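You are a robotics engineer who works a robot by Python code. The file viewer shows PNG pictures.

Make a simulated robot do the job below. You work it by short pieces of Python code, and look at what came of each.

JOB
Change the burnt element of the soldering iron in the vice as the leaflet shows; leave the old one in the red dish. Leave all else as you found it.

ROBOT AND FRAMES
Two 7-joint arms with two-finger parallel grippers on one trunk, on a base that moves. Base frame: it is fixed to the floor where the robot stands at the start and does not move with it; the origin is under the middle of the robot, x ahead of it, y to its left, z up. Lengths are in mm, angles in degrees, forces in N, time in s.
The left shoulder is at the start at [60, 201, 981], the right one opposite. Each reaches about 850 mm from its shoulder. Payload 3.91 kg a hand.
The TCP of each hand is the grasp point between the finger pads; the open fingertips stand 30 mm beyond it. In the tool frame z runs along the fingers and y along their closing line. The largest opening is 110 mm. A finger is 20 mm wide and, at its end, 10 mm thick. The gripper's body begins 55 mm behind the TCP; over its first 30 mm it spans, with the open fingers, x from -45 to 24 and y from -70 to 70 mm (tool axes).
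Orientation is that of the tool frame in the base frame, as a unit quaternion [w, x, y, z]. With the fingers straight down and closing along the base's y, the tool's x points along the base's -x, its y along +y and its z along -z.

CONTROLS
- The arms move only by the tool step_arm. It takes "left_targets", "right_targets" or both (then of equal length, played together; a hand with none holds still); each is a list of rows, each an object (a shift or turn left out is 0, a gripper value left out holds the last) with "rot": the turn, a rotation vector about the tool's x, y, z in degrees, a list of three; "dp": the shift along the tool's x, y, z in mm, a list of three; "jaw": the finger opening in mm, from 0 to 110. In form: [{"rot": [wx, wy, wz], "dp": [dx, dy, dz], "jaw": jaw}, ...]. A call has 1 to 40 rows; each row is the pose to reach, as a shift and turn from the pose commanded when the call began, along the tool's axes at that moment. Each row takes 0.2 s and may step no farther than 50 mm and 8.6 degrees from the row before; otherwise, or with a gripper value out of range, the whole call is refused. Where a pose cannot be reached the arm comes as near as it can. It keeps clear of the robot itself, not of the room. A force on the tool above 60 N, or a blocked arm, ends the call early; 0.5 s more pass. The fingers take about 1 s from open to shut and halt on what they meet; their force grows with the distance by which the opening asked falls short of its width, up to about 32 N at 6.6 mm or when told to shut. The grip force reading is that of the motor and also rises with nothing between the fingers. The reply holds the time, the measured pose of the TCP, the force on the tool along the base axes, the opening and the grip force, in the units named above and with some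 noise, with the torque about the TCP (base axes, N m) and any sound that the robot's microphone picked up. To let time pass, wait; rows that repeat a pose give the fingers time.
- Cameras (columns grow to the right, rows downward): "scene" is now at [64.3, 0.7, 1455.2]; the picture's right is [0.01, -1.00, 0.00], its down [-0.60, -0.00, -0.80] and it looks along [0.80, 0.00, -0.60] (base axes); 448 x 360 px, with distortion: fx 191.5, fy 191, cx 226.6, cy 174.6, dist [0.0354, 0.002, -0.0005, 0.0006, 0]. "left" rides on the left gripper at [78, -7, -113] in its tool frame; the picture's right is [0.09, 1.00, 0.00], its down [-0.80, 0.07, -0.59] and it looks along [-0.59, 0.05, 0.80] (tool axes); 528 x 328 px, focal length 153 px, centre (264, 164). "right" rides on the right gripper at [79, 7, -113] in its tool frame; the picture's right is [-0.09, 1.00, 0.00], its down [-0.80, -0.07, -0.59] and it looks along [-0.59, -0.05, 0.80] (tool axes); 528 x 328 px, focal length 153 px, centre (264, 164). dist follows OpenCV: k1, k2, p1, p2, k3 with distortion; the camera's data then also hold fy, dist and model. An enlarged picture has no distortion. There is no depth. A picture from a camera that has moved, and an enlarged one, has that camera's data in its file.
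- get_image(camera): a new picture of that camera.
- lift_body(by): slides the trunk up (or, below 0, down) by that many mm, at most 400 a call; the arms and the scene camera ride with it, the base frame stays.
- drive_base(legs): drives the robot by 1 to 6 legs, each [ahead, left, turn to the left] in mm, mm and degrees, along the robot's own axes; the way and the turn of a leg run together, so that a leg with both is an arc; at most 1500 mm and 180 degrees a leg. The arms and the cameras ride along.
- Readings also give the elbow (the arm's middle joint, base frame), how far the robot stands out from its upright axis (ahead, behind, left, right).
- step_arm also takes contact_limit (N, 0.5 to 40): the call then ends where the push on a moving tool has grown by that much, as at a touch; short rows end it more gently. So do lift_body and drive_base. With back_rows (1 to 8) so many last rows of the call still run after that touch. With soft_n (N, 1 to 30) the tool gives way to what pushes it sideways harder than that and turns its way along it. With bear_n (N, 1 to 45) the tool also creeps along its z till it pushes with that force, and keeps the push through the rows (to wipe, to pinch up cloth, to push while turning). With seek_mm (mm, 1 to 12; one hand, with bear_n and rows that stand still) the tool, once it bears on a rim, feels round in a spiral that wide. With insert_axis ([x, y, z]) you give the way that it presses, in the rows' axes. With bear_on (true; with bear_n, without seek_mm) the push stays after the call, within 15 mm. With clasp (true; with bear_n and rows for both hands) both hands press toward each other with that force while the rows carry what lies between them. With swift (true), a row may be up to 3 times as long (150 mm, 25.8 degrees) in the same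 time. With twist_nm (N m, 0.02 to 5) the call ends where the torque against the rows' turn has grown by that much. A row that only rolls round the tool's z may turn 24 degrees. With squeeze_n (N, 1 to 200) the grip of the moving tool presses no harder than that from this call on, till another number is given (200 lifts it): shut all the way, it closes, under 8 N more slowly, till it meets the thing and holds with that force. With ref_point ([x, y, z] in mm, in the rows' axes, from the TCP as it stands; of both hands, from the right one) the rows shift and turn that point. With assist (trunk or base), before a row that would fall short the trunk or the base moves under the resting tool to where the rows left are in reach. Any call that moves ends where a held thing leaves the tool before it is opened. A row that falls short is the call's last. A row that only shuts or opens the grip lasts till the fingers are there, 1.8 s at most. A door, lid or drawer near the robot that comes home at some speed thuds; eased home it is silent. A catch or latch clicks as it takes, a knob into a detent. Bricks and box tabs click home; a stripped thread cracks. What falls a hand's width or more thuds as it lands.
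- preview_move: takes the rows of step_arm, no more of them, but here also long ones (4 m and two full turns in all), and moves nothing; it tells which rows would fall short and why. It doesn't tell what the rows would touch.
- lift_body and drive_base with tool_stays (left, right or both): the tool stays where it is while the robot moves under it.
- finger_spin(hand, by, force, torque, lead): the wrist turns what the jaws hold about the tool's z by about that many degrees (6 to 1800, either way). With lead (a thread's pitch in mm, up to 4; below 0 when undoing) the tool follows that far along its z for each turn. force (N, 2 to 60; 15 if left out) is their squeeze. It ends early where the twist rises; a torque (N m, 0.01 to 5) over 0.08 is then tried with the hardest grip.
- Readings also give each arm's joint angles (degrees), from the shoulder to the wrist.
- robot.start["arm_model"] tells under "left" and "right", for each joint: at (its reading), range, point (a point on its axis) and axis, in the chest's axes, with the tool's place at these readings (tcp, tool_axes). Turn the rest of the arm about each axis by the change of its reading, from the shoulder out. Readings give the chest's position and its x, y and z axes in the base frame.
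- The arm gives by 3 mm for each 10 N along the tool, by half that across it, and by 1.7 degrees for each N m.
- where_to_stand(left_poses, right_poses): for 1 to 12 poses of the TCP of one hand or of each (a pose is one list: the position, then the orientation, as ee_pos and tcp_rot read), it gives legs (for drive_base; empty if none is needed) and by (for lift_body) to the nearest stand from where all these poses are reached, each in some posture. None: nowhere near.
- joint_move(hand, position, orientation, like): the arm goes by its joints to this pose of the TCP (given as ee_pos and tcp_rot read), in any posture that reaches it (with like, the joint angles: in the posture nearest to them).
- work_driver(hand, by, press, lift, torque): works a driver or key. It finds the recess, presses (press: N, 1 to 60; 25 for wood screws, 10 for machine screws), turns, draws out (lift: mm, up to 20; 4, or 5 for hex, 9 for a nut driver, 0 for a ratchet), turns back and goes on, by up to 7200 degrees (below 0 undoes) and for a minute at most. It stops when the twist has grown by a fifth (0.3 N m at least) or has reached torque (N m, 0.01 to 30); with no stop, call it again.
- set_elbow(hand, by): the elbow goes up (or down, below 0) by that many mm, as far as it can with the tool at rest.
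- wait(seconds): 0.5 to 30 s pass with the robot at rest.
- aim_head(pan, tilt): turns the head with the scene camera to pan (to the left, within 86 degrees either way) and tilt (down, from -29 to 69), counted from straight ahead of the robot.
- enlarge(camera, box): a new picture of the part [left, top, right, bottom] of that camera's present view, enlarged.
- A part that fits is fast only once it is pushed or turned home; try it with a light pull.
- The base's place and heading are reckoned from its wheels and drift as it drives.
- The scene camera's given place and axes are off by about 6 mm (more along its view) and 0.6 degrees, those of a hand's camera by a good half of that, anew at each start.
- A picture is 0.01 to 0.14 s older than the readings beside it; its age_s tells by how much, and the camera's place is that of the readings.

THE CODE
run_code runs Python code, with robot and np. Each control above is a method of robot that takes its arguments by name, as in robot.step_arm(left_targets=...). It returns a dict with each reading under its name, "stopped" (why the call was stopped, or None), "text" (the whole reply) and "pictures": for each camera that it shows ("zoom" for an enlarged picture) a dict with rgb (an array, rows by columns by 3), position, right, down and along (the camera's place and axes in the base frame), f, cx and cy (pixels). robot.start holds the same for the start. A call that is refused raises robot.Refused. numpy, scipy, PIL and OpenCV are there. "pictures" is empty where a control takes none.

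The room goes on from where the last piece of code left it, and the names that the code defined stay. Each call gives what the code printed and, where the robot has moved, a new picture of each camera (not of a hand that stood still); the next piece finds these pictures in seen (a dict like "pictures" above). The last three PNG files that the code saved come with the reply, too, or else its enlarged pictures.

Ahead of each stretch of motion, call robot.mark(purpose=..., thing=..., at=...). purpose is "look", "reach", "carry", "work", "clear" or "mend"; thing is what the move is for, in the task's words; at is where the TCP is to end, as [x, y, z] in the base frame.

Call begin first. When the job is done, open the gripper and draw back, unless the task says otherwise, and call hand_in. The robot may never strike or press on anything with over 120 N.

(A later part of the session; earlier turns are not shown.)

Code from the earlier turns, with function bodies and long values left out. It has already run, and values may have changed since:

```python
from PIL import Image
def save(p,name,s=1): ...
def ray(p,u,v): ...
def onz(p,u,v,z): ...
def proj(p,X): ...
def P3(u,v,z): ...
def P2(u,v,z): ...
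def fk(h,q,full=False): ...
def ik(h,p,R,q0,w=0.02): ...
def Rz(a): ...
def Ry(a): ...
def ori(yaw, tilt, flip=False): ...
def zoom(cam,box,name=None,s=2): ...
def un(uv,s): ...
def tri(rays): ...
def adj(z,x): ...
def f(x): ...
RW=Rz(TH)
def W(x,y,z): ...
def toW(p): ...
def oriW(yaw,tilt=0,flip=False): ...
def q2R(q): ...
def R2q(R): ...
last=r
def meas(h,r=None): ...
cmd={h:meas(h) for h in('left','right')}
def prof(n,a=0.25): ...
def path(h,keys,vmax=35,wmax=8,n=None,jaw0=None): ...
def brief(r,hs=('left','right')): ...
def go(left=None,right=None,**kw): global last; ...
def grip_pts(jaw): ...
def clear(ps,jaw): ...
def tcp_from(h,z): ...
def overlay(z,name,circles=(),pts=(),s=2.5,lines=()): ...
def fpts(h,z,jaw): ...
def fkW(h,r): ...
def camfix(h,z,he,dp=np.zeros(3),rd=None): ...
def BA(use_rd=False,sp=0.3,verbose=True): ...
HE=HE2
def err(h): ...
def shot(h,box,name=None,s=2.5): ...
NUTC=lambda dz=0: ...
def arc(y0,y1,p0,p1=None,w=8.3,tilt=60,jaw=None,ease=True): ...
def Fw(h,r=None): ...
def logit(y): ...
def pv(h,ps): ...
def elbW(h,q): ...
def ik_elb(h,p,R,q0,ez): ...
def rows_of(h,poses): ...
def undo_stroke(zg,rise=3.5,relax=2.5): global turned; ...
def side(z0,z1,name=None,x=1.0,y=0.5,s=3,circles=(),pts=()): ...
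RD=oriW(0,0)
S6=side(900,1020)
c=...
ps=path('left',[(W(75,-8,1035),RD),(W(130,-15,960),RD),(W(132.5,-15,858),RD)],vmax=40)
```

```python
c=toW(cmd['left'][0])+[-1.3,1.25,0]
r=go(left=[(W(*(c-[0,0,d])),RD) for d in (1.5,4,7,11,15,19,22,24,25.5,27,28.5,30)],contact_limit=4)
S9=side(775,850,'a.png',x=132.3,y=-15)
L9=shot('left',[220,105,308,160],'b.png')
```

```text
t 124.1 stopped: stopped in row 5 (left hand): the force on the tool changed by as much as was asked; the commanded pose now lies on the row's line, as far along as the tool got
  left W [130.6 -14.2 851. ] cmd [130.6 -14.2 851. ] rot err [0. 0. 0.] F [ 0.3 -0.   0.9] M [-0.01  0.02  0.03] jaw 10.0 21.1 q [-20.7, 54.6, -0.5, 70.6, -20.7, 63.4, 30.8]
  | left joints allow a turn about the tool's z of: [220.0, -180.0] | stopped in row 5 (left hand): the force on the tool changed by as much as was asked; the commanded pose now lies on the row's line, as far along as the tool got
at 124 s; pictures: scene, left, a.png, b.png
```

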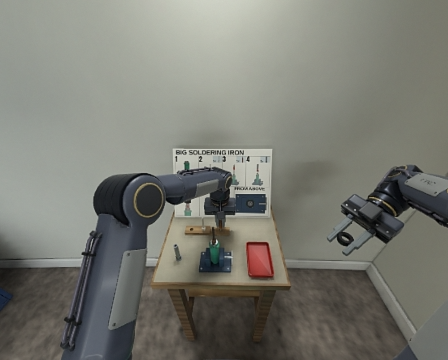

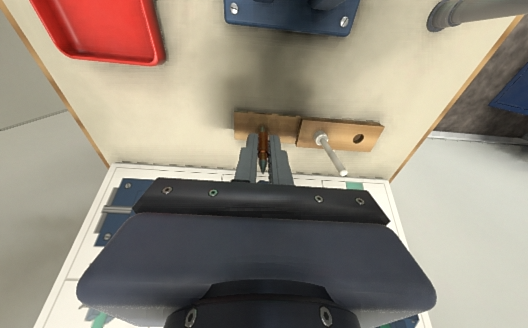

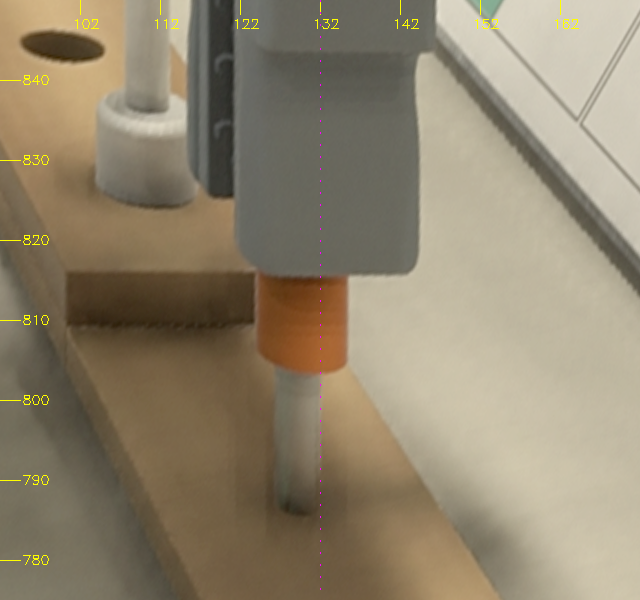

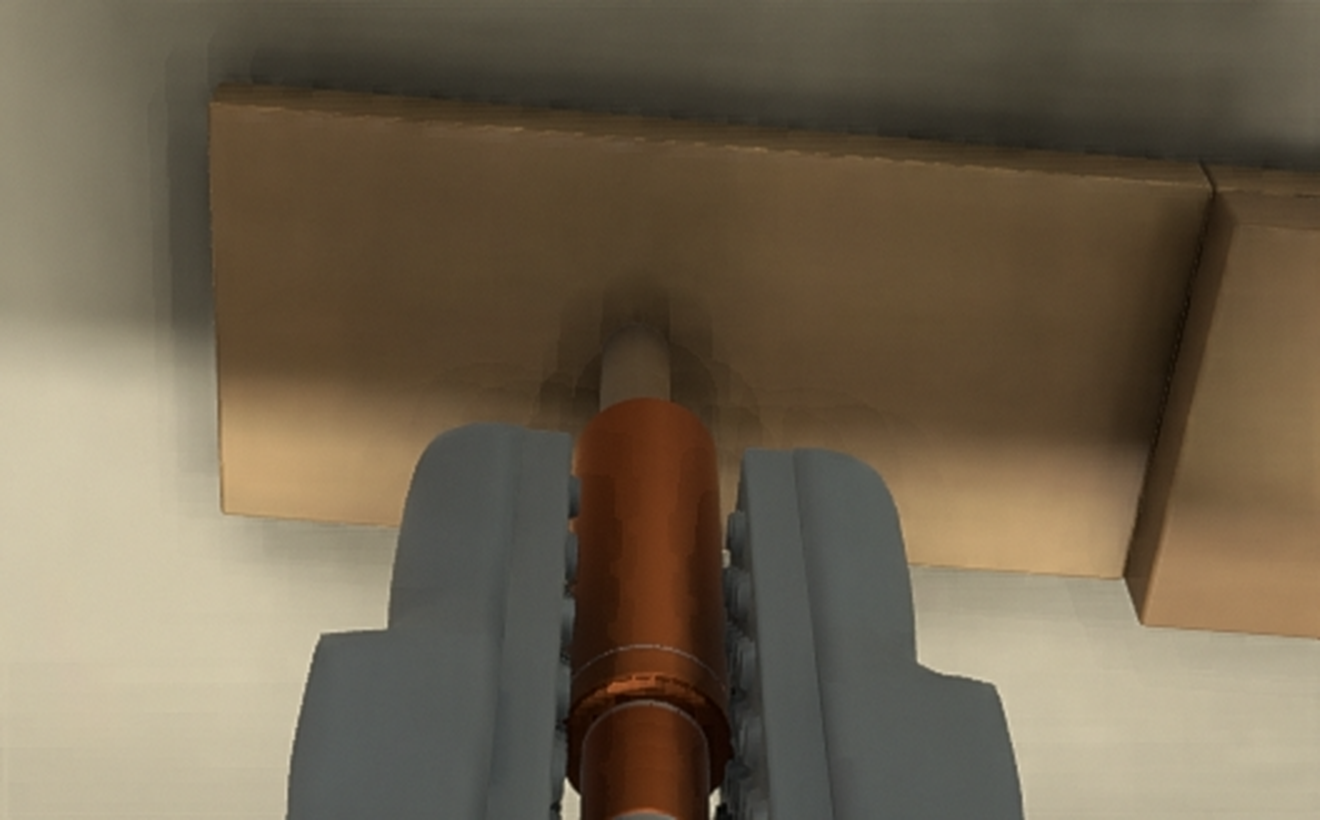

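```python
c=toW(cmd['left'][0])+[-0.8,-0.9,0]
r=go(left=[(W(*(c-[0,0,d])),RD) for d in (-0.2,0.5,2,4,7,11,15,17.5,19,20.5,22,23.5)],contact_limit=6)
S9=side(775,850,'a.png',x=132.3,y=-15)
L9=shot('left',[220,105,308,160],'b.png')
```

```text
t 127.0 stopped: stopped in row 12 (left hand): the force on the tool changed by as much as was asked; the commanded pose now lies on the row's line, as far along as the tool got
  left W [129.6 -15.  832.5] cmd [129.6 -15.  832.5] rot err [0. 0. 0.] F [-0.1  0.3 -1. ] M [ 0.06  0.01 -0.05] jaw 10.0 21.2 q [-20.4, 56.2, -0.9, 71.5, -20.9, 61.0, 31.2]
  | left joints allow a turn about the tool's z of: [220.0, -180.0] | stopped in row 12 (left hand): the force on the tool changed by as much as was asked; the commanded pose now lies on the row's line, as far along as the tool got
at 127 s; pictures: scene, left, a.png, b.png
```

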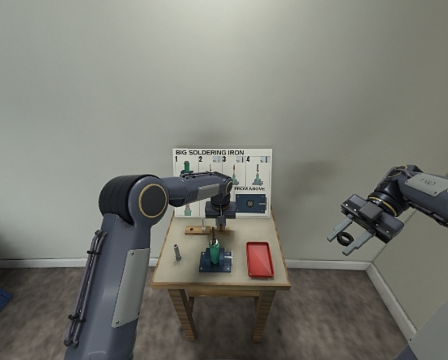

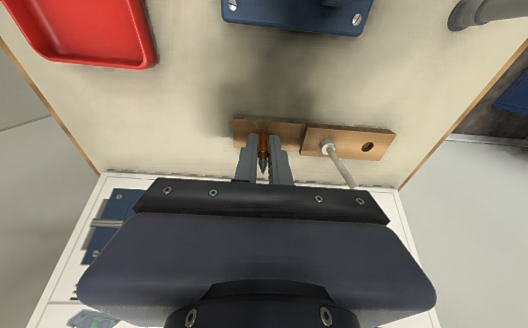

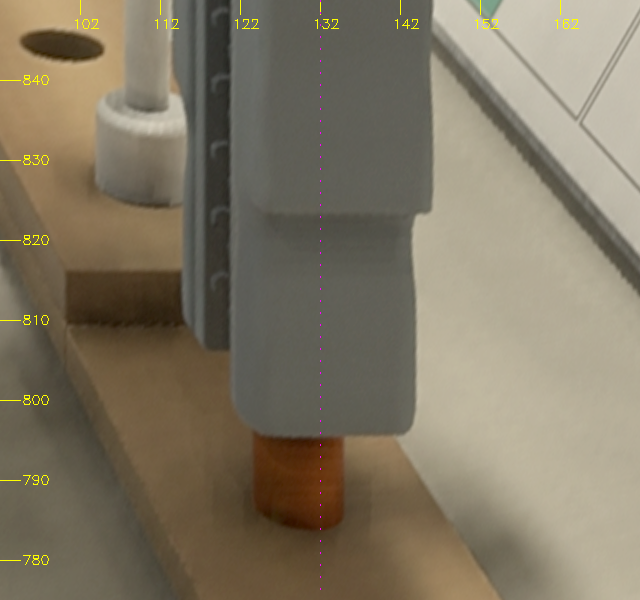

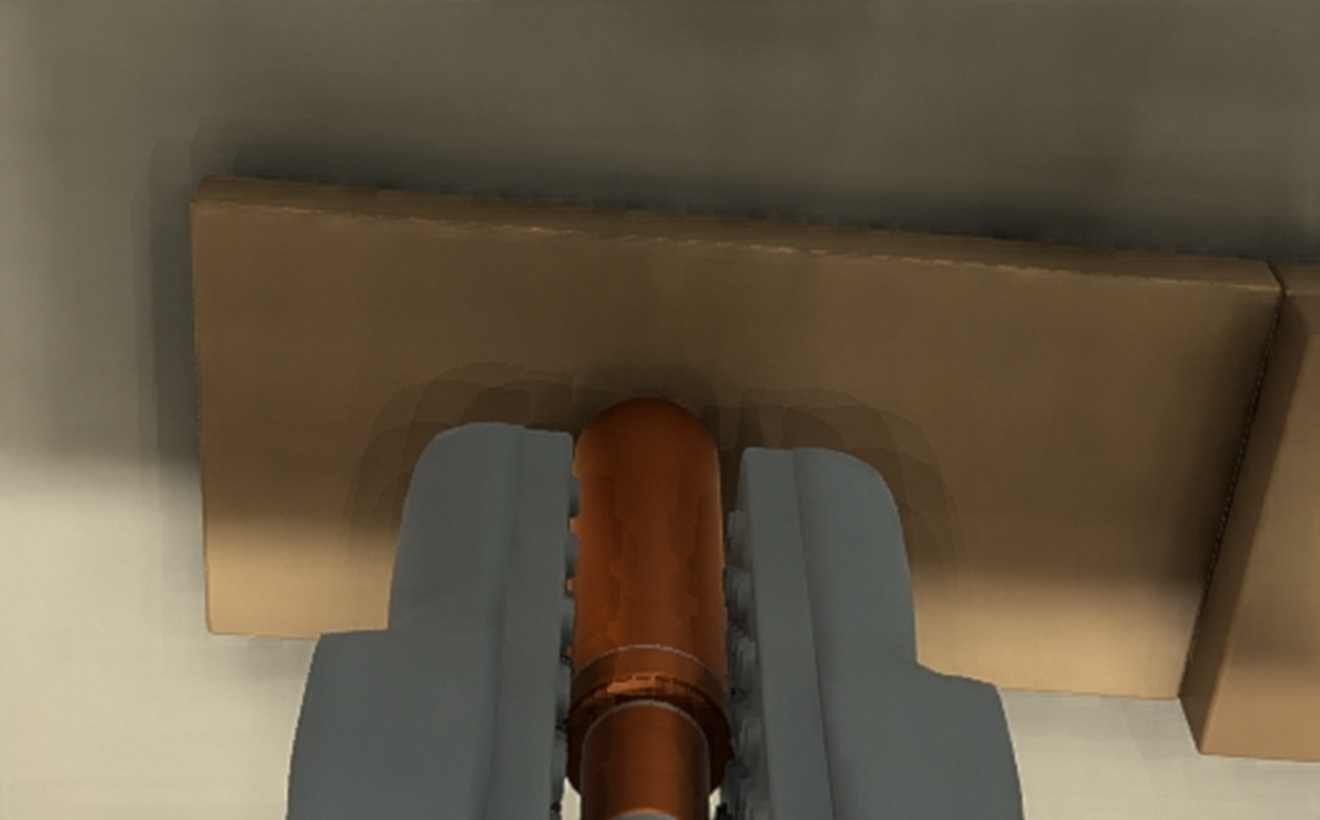

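```python
TIP_AT=toW(meas('left')[0]).copy(); TIPPINREF=L9
zs=zoom('scene',[222,228,297,288],'c.png',2.5)
RG=oriW(-55,60); gp=np.array([0.6,0.5,940.]); tz=RW.T@RG[:,2]
GT=gp-22*tz; hd=np.array([np.cos(np.radians(-55)),np.sin(np.radians(-55)),0])
RF=oriW(0,-28); tzf=RW.T@RF[:,2]; FT=np.array([8,-158,797.])-22*tzf
keys=[(W(129.6,-15,895),RD,28),(W(85,45,965),oriW(-15,15),28),(W(5,70,975),oriW(-42,45),28),(W(*(GT-32*hd+[0,0,3])),RG,26)]
ps=path('left',keys,vmax=36); print(len(ps),clear(ps,28),pv('left',ps))
allk=keys+[(W(*GT),RG),(W(*(GT+[0,0,30])),RG),(W(0,-100,960),oriW(-25,15)),(W(*FT),RF)]
print(pv('left',allk))
C=np.array(last['chest axes']).T; cp=np.array(last['chest position'])
q=np.array(last['left_joint angles'])
for i,k in enumerate(path('left',allk,vmax=30)):
    q,e=ik('left',C.T@(k[0]-cp),C.T@k[1],q)
    if i%3==0: print(i,toW(k[0]).round(),q.round(),elbW('left',q).round(),round(e,1))
print(q.round(),e)
```

```text
17 [10. 25. 26. 23. 12. 33. 24. 10. 15. 27. 32. 29. 23. 17. 15. 15. 16.] every row is in reach
every row is in reach
0 [130. -15. 837.] [-21.  56.  -1.  71. -21.  62.  31.] [-106.  127. 1189.] 0.0
3 [130. -15. 869.] [-21.  54.  -0.  69. -20.  66.  31.] [-115.  131. 1201.] 0.0
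6 [123.  -4. 921.] [-22.  46.   1.  73. -22.  66.  27.] [-144.  149. 1231.] 0.0
9 [ 80.  48. 966.] [-19.  26.   3.  94. -26.  51.  16.] [-226.  214. 1279.] 0.0
12 [ 34.  66. 974.] [ -6.  11.   9. 115. -16.  28.  -9.] [-302.  262. 1292.] 0.0
15 [-13.  63. 968.] [ 22.   5.  26. 130.  55.  19. -98.] [-343.  280. 1292.] 0.0
18 [-10.  16. 961.] [  23.   13.   31.  131.   87.   20. -136.] [-296.  296. 1277.] 0.0
21 [ -9.  -9. 978.] [-26.  10.  -5. 124.  17.  14. -43.] [-317.  246. 1300.] 0.1
24 [ -3. -73. 968.] [-59.  26. -28. 108.  -5.  35.   5.] [-293.  139. 1308.] 0.0
27 [   3. -115.  946.] [-58.  42. -27.  88.   2.  59.  15.] [-248.   60. 1279.] 0.0
30 [  10. -141.  889.] [-50.  58. -23.  72.  10.  75.  21.] [-184.   13. 1223.] 0.0
33 [  16. -154.  839.] [-44.  69. -21.  61.  15.  84.  25.] [-140.   -8. 1168.] 0.0
36 [  18. -158.  816.] [-41.  74. -20.  55.  17.  88.  28.] [-123.  -13. 1139.] 0.0
[-41.  74. -20.  55.  17.  88.  28.] 0.0004889830138157345
at 127 s; pictures: scene, c.png
```

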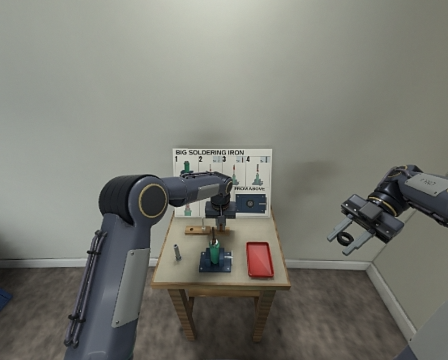

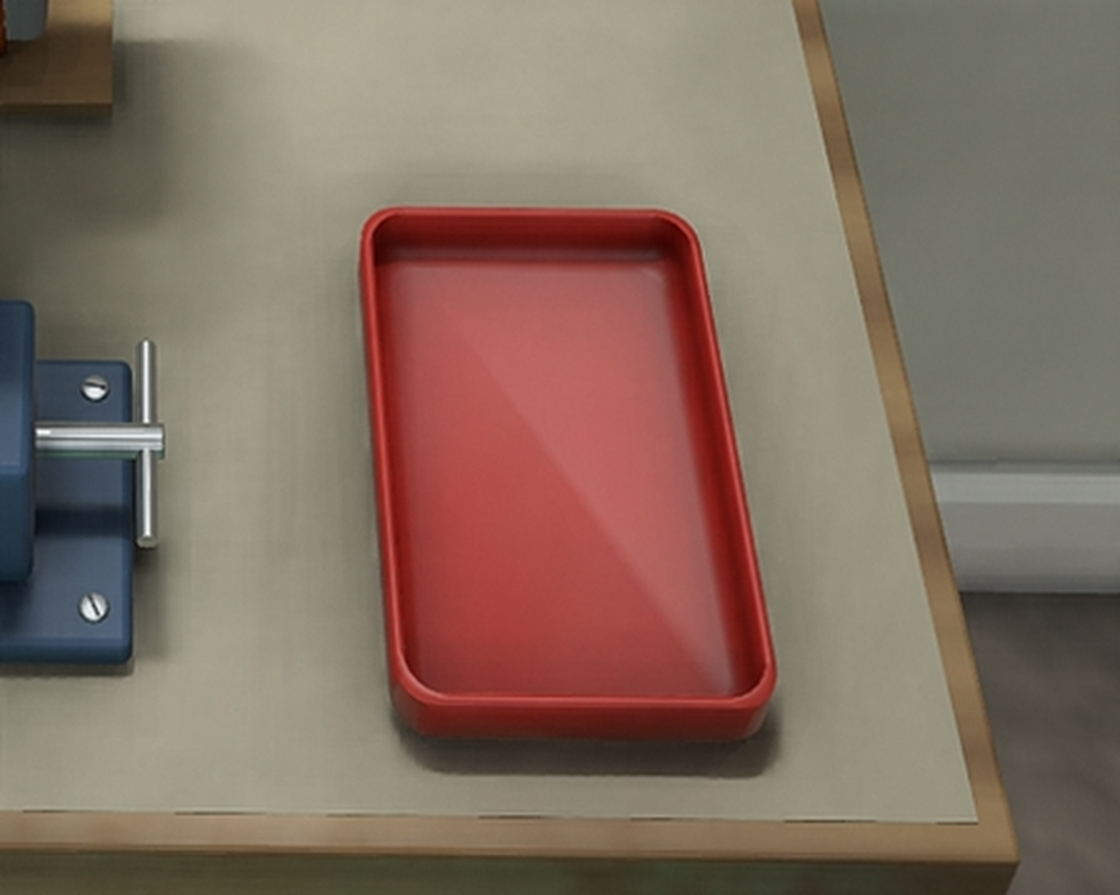

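```python
qs=adj(zs,HE['scene'])
for uv in((372,210),(692,212),(772,700),(396,700)): print(toW(onz(qs,*un(uv,2.5),797)).round(1))
for uv in((95,388),(93,606)): print(toW(onz(qs,*un(uv,2.5),788)).round(1))
for yaw,t in((-35,45),(-35,50),(-70,50),(-80,55)):
    RG=oriW(yaw,t); tz=RW.T@RG[:,2]; GT=gp-21*tz; hd=np.array([np.cos(np.radians(yaw)),np.sin(np.radians(yaw)),0])
    RF=oriW(0,t-86); FT=np.array([8,-152,797.])-21*(RW.T@RF[:,2])
    keys=[(W(129.6,-15,895),RD,28),(W(85,45,965),oriW(yaw*.3,t*.25),28),(W(5,70,975),oriW(yaw*.8,t*.75),28),(W(*(GT-32*hd+[0,0,3])),RG,26)]
    allk=keys+[(W(*GT),RG),(W(*(GT+[0,0,30])),RG),(W(0,-100,960),oriW(yaw*.4,5)),(W(*FT),RF)]
    q=np.array(last['left_joint angles']); Q=[]
    for i,k in enumerate(path('left',allk,vmax=30)):
        q,e=ik('left',C.T@(k[0]-cp),C.T@k[1],q); Q.append(q)
    Q=np.array(Q); print(yaw,t,Q.min(0).round(),Q.max(0).round(),np.abs(np.diff(Q,axis=0)).sum().round(),round(e,1),pv('left',allk))
```

```text
[  72.6 -116.3  797. ]
[  72.7 -197.7  797. ]
[ -50.  -195.4  797. ]
[ -50.7 -112.5  797. ]
[ 28.4 -45.8 788. ]
[-25.6 -45.5 788. ]
-35 45 [-38.   3.  -9.  41. -49.   5.   3.] [-14.  81.   7. 135.  -1. 102.  38.] 730.0 0.0 every row is in reach
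-35 50 [ -22.    2.   -1.   48. -122.    3.    4.] [ 13.  81.  44. 137. -20.  99.  99.] 1003.0 0.0 every row is in reach
-70 50 [-40.   9.  -1.  48. -24.  30. -97.] [ 25.  77.  30. 121.  35.  96.  36.] 954.0 0.0 every row is in reach
-80 55 [ -39.   11.   -1.   53.  -24.   36. -107.] [ 32.  74.  34. 116.  34.  89.  36.] 968.0 0.0 every row is in reach
at 127 s; pictures: scene
```

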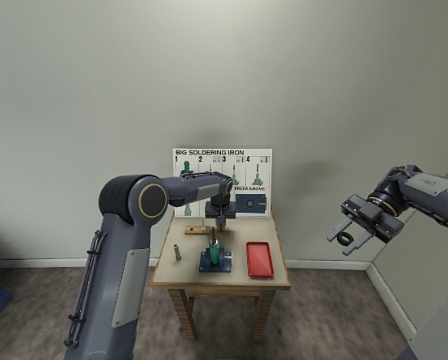

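```python
yaw,t=-70,50
RG=oriW(yaw,t); tz=RW.T@RG[:,2]; GT=gp-21*tz; hd=np.array([np.cos(np.radians(yaw)),np.sin(np.radians(yaw)),0])
robot.mark(purpose='clear',thing='tip',at=W(129.6,-15,895).tolist())
c=toW(cmd['left'][0])
r=go(left=[(W(*c),RD,28),(W(*(c+[0,0,8])),RD,28),(W(*(c+[0,0,30])),RD,28),(W(*(c+[0,0,60])),RD,28)])
robot.mark(purpose='reach',thing='burnt element',at=W(*GT).tolist())
keys=[(W(90,45,955),oriW(-22,14),28),(W(15,72,968),oriW(-55,38),28),(W(*(GT-30*hd+[0,0,2])),RG,26)]
ps=path('left',keys,vmax=36); cl=clear(ps,28); tx=pv('left',ps); print(len(ps),cl,tx)
if 'every row' in tx and cl.min()>5:
    r=go(left=ps)
    L10=shot('left',[205,95,325,170]); overlay(L10,'b.png',[(0.6,0.5,902,11.3),(0.6,0.5,940,3.1)],[L10['tcp'][0]+L10['tcp'][1]@np.array([0,0,21])])
    S10=side(890,1000,'a.png')
```

```text
t 128.8 stopped: None
  left W [129.7 -13.2 892.2] cmd [129.6 -15.  892.5] rot err [-0.3  0.1 -0.3] F [-0.   0.2  0.7] M [ 0.01  0.01 -0.02] jaw 28.0 0.0 q [-21.7, 51.3, -0.1, 68.8, -19.6, 68.5, 30.0]
  | left joints allow a turn about the tool's z of: [220.0, -180.0]
13 [20. 11. 15. 35. 10. 11. 23. 35. 32. 25. 18. 13. 13.] every row is in reach
t 132.0 stopped: None
  left W [-17.   46.2 954.8] cmd [-15.2  43.8 955.5] rot err [-0.4 -0.1  0.2] F [ 0.  -0.4 -0.3] M [ 0.04 -0.01  0.  ] jaw 26.1 0.0 q [33.3, 15.1, 37.7, 121.6, 33.8, 33.2, -97.5]
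  | left joints allow a turn about the tool's z of: [160.0, -280.0]
at 132 s; pictures: scene, left, b.png, a.png
```

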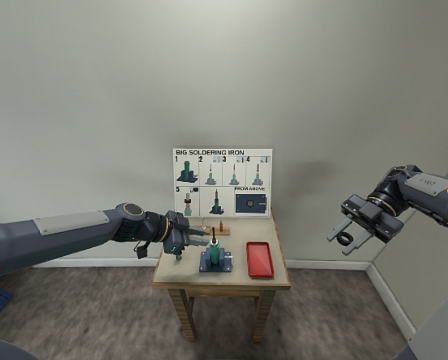

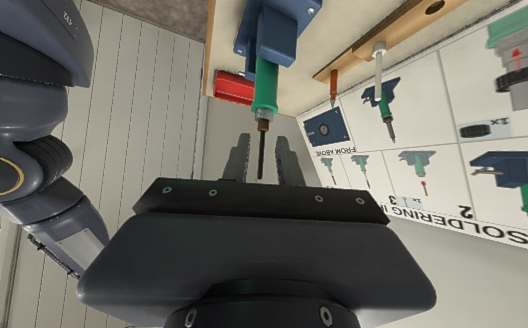

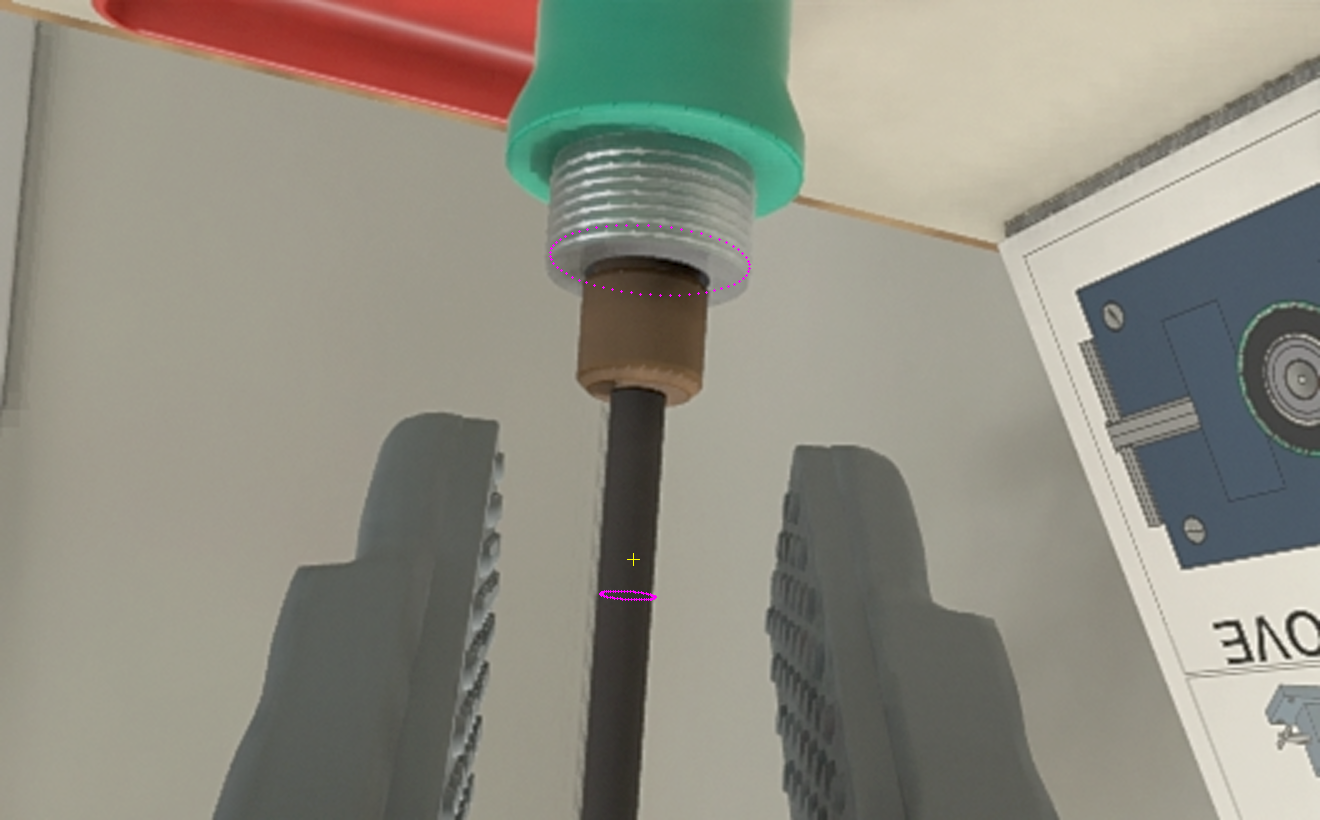

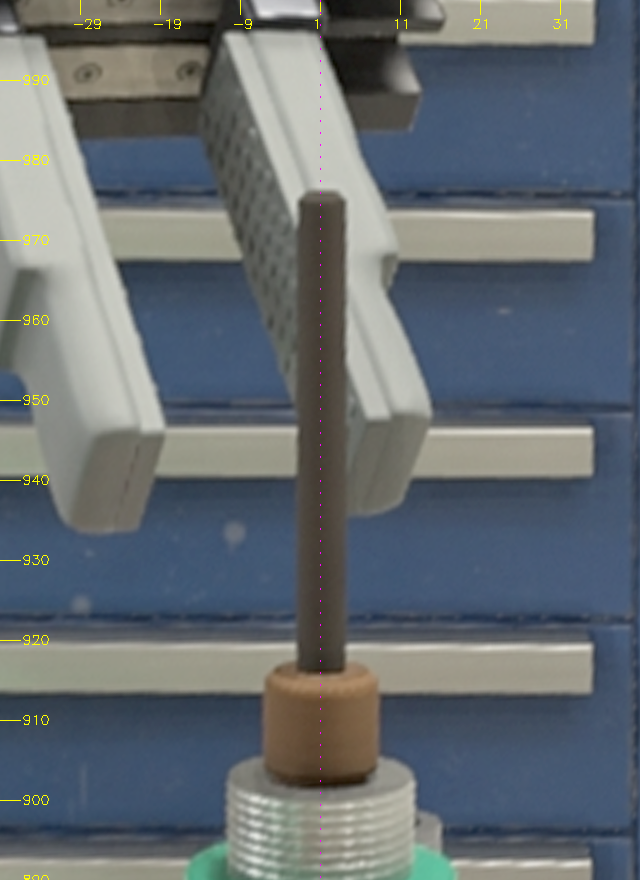

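```python
c=GT-0.7*err('left')
r=go(left=path('left',[(W(*c),RG,16)],vmax=14))
d=GT-toW(meas('left')[0]); print(d); c=c+d*[1,1,0]
r=go(left=[(W(*c),RG,12),(W(*c),RG,0),(W(*c),RG,0),(W(*c),RG,0)],squeeze_n=28)
L11=shot('left',[215,100,315,162],'b.png')
```

```text
t 133.6 stopped: None
  left W [ -3.8  16.3 952.3] cmd [ -3.6  13.9 954. ] rot err [-0.2  0.2  0.1] F [0.9 0.5 0. ] M [0.01 0.01 0.06] jaw 16.4 0.0 q [26.3, 19.0, 36.4, 119.6, 30.3, 28.7, -90.9]
  | left joints allow a turn about the tool's z of: [170.0, -280.0]
[-1.09232461 -0.69812719  1.1985398 ]
t 135.1 stopped: None
  left W [ -5.3  15.4 953. ] cmd [ -4.7  13.2 954. ] rot err [-0.1  0.  -0. ] F [0.1 0.5 2. ] M [-0.02  0.01  0.  ] jaw 5.0 30.1 q [26.0, 18.8, 36.6, 119.9, 30.4, 28.3, -90.7]
  | left joints allow a turn about the tool's z of: [170.0, -280.0]
at 135 s; pictures: scene, left, b.png
```

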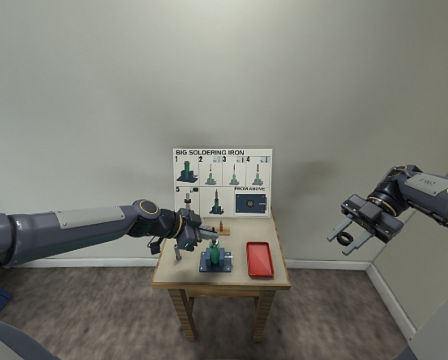

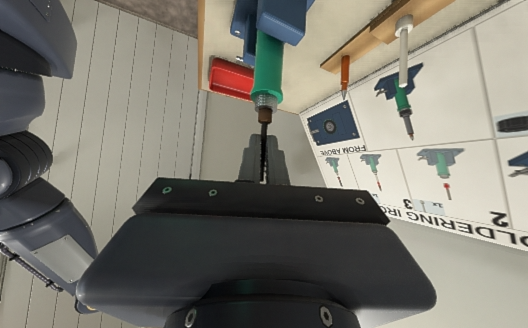

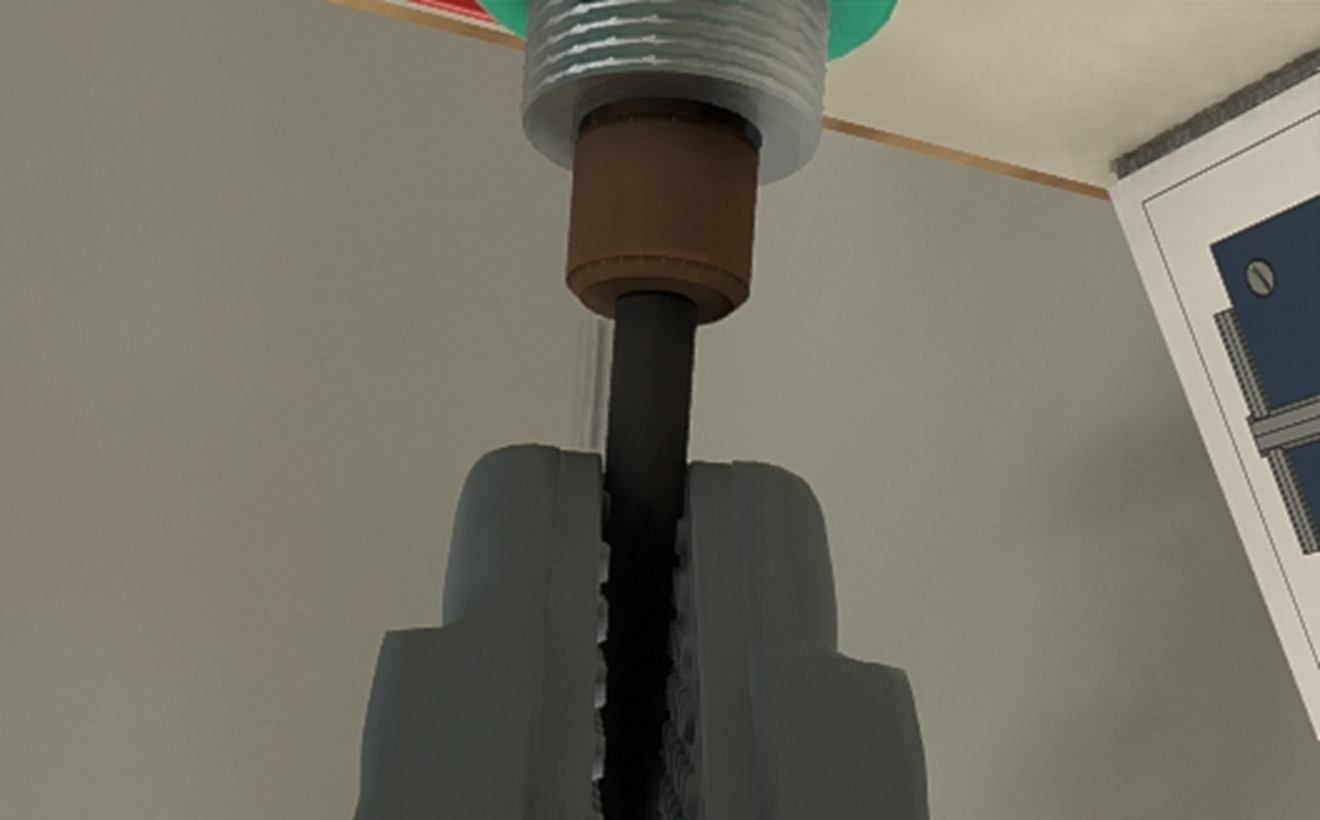

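```python
robot.mark(purpose='work',thing='burnt element: pull out',at=W(*(GT+[0,0,25])).tolist())
c=toW(cmd['left'][0])
r=go(left=[(W(*(c+[0,0,d])),RG) for d in (1,1.8,1.8)])
r=go(left=[(W(*(c+[0,0,d])),RG) for d in (3,4.5,6,8,11,15,20,25)],contact_limit=22)
L12=shot('left',[215,80,335,155],'b.png'); S12=side(885,1010,'a.png')
```

```text
t 135.8 stopped: None
  left W [ -5.   14.7 955.1] cmd [ -4.7  13.2 955.8] rot err [-0.2  0.1 -0.1] F [ 0.4 -0.4 -0.3] M [-0.01 -0.01 -0.03] jaw 5.0 29.7 q [26.0, 18.5, 36.5, 119.8, 30.4, 28.7, -90.5]
  | left joints allow a turn about the tool's z of: [170.0, -280.0]
t 137.9 stopped: None
  left W [ -4.7  14.4 977.6] cmd [ -4.7  13.2 979. ] rot err [-0.   0.1  0.1] F [0.4 0.2 0.5] M [-0.02 -0.01 -0.01] jaw 5.0 30.2 q [24.5, 15.4, 36.2, 118.0, 29.5, 32.2, -86.7]
  | left joints allow a turn about the tool's z of: [170.0, -270.0]
at 138 s; pictures: scene, left, b.png, a.png
```

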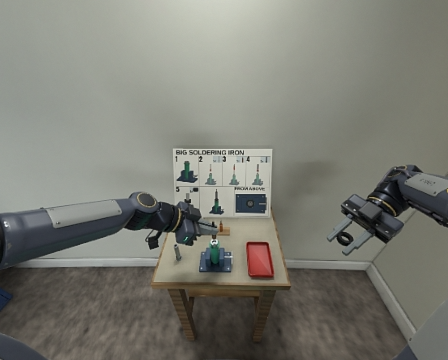

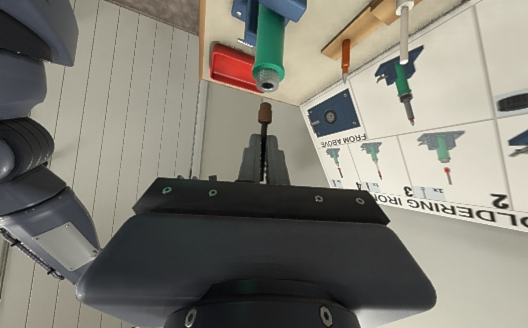

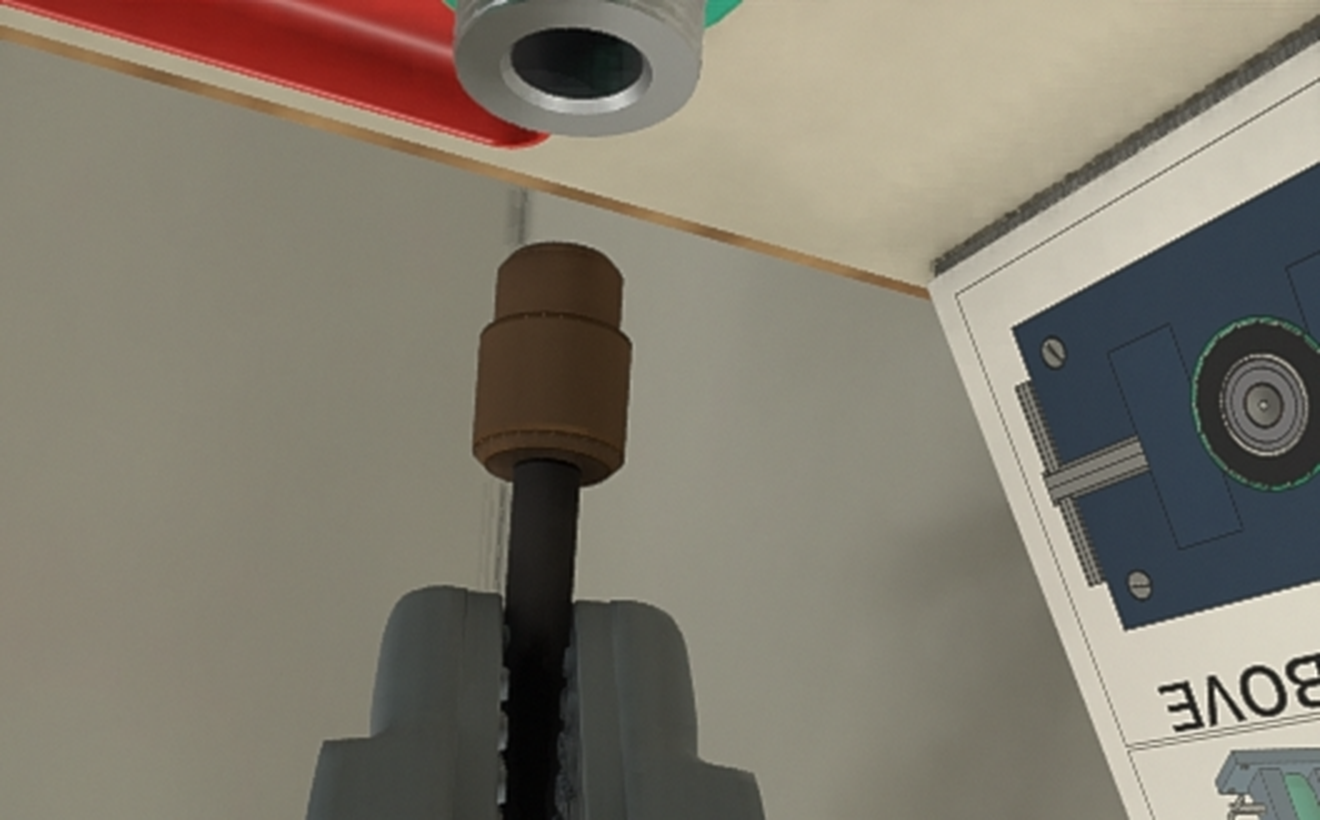

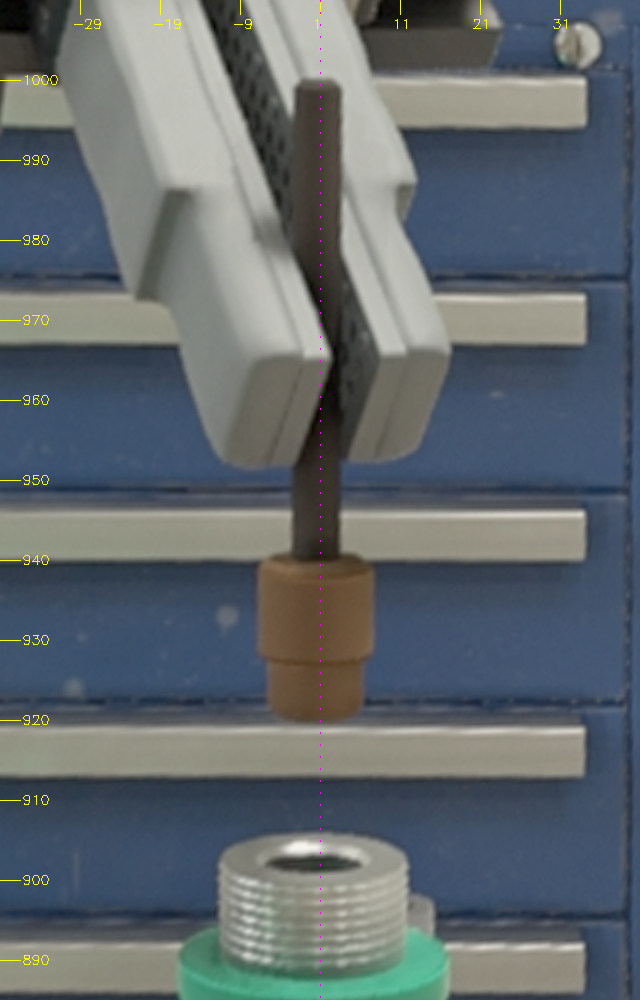

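```python
RF=oriW(0,-29); FT=np.array([15,-153,796.])-21*(RW.T@RF[:,2])
robot.mark(purpose='carry',thing='burnt element',at=W(*FT).tolist())
keys=[(W(2,-60,985),oriW(-42,18)),(W(18,-140,915),oriW(-10,-18)),(W(*(FT+[0,0,9])),RF)]
ps=path('left',keys,vmax=36); tx=pv('left',ps); print(len(ps),tx)
el=[toW(p+R@(np.array([0,0,21])+43.5*np.array([.766,0,.643]))) for p,R,_ in ps]; print(np.round(el))
if 'every row' in tx:
    r=go(left=ps)
    c=toW(cmd['left'][0])
    r=go(left=[(W(*(c-[0,0,d])),RF) for d in np.arange(1.5,14,1.5)],contact_limit=2.5)
    L13=shot('left',[190,70,340,165],'b.png'); S13=side(770,850,'a.png',x=11,y=-153)
    zs=zoom('scene',[222,228,297,288],'c.png',2.5)
```

```text
17 every row is in reach
[[   1.   -4.  922.]
 [  -0.   -7.  923.]
 [  -1.  -13.  924.]
 [  -3.  -21.  925.]
 [  -5.  -31.  926.]
 [  -8.  -40.  927.]
 [ -11.  -50.  928.]
 [ -15.  -64.  927.]
 [ -19.  -79.  922.]
 [ -22.  -95.  913.]
 [ -25. -111.  902.]
 [ -27. -124.  889.]
 [ -28. -135.  873.]
 [ -28. -143.  847.]
 [ -28. -149.  822.]
 [ -28. -152.  805.]
 [ -28. -153.  797.]]
t 141.8 stopped: None
  left W [  24.9 -152.4  822.5] cmd [  25.2 -153.   823.4] rot err [-0.2 -0.2 -0. ] F [-0.7  0.6  0.3] M [0.01 0.01 0.  ] jaw 5.0 30.0 q [-30.0, 72.1, 2.5, 54.6, -2.5, 87.8, 37.3]
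  | left joints allow a turn about the tool's z of: [230.0, -150.0]
t 143.7 stopped: stopped in row 7 (left hand): the force on the tool changed by as much as was asked; the commanded pose now lies on the row's line, as far along as the tool got
  left W [  23.6 -152.3  816.6] cmd [  23.6 -152.3  816.6] rot err [0. 0. 0.] F [ 0.6 -0.8  0.3] M [-0.01  0.02  0.02] jaw 5.0 30.0 q [-29.9, 72.6, 2.5, 54.7, -2.5, 87.1, 37.2]
  | left joints allow a turn about the tool's z of: [230.0, -150.0] | stopped in row 7 (left hand): the force on the tool changed by as much as was asked; the commanded pose now lies on the row's line, as far along as the tool got
at 144 s; pictures: scene, left, b.png, a.png, c.png
```

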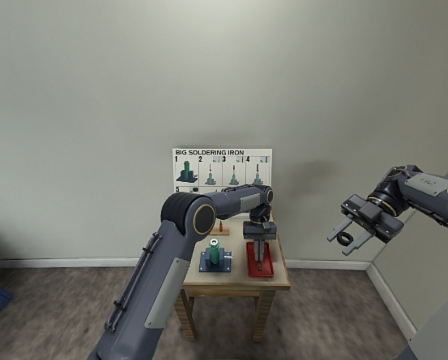

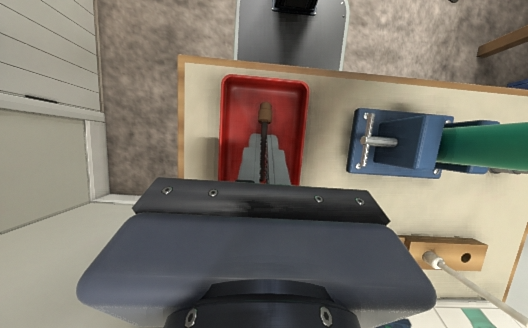

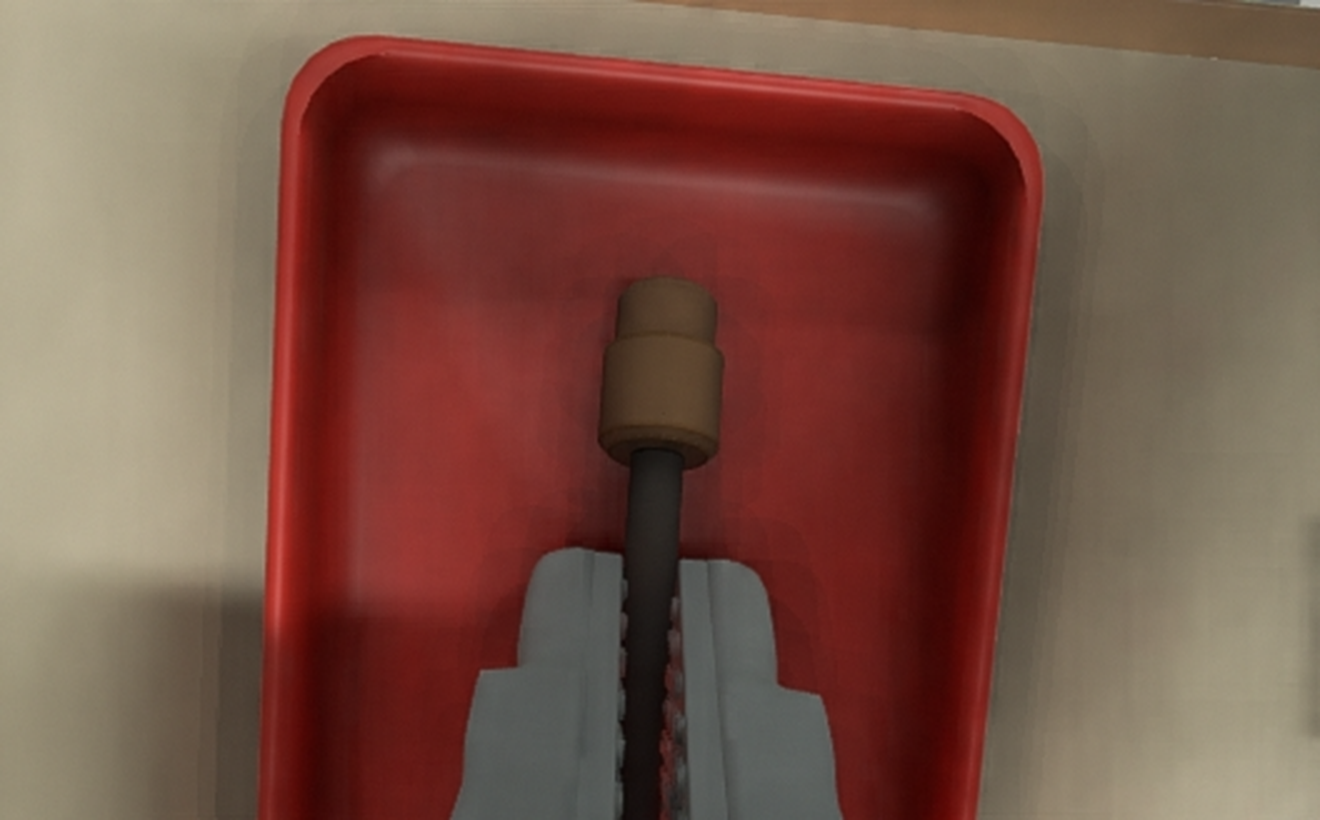

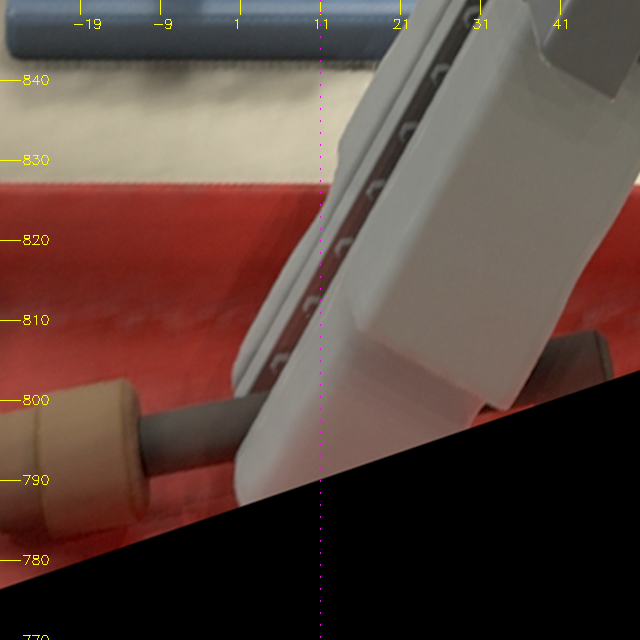

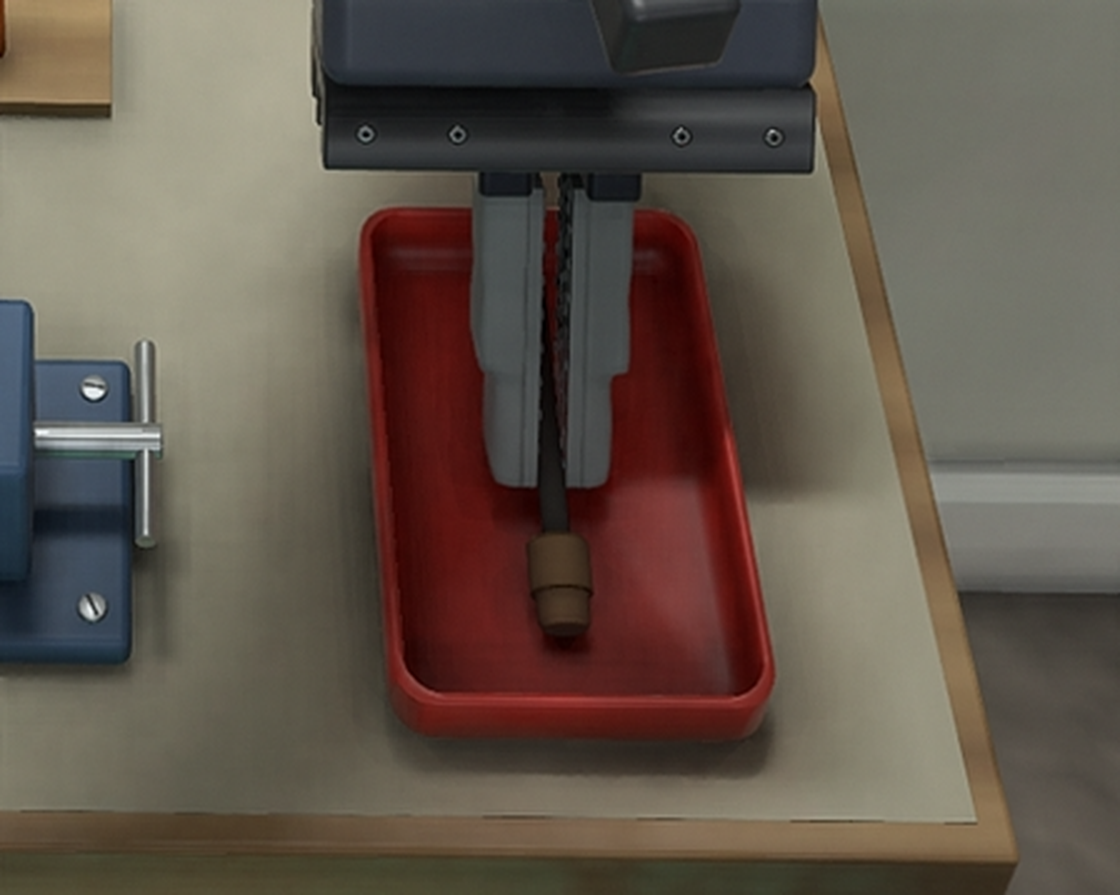

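```python
robot.mark(purpose='clear',thing='burnt element',at=W(30,-150,870).tolist())
c=toW(cmd['left'][0])
r=go(left=[(W(*c),RF,20),(W(*(c+[1,0,8])),RF,20),(W(*(c+[4,0,28])),oriW(0,-27),22)])
robot.mark(purpose='reach',thing='new element',at=W(130,55.3,856).tolist())
keys=[(W(65,-105,915),oriW(0,-16),24),(W(120,20,935),oriW(0,-2),26),(W(130.3,55.3,908),RD,26),(W(130.3,55.3,856),RD,22)]
ps=path('left',keys,vmax=38); tx=pv('left',ps); print(len(ps),tx,[toW(p[0]).round().tolist() for p in ps])
if 'every row' in tx:
    r=go(left=ps)
    L14=shot('left',[215,105,315,167],'b.png'); S14=side(785,870,'a.png',x=130,y=55.3)
    zs=zoom('scene',[180,205,290,293],'c.png',2.5)
```

```text
t 144.6 stopped: None
  left W [  28.9 -152.   844.3] cmd [  27.6 -152.3  844.6] rot err [0.1 0.2 0.3] F [-0.7 -0.1  0.2] M [-0.01  0.02  0.02] jaw 22.3 0.1 q [-31.0, 70.0, 2.1, 54.1, -2.8, 89.1, 38.4]
  | left joints allow a turn about the tool's z of: [230.0, -150.0]
11 every row is in reach [[32.0, -149.0, 855.0], [41.0, -138.0, 877.0], [56.0, -119.0, 905.0], [71.0, -95.0, 919.0], [88.0, -62.0, 927.0], [104.0, -24.0, 932.0], [117.0, 12.0, 935.0], [128.0, 47.0, 922.0], [130.0, 55.0, 893.0], [130.0, 55.0, 868.0], [130.0, 55.0, 856.0]]
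t 147.3 stopped: None
  left W [134.8  56.  857.8] cmd [130.3  55.3 856. ] rot err [0.3 0.4 0. ] F [-0.5  0.1 -0.1] M [ 0.02 -0.01  0.01] jaw 22.3 0.1 q [-17.4, 49.8, -6.4, 74.0, -16.7, 62.4, 21.6]
  | left joints allow a turn about the tool's z of: [210.0, -190.0]
at 147 s; pictures: scene, left, b.png, a.png, c.png
```

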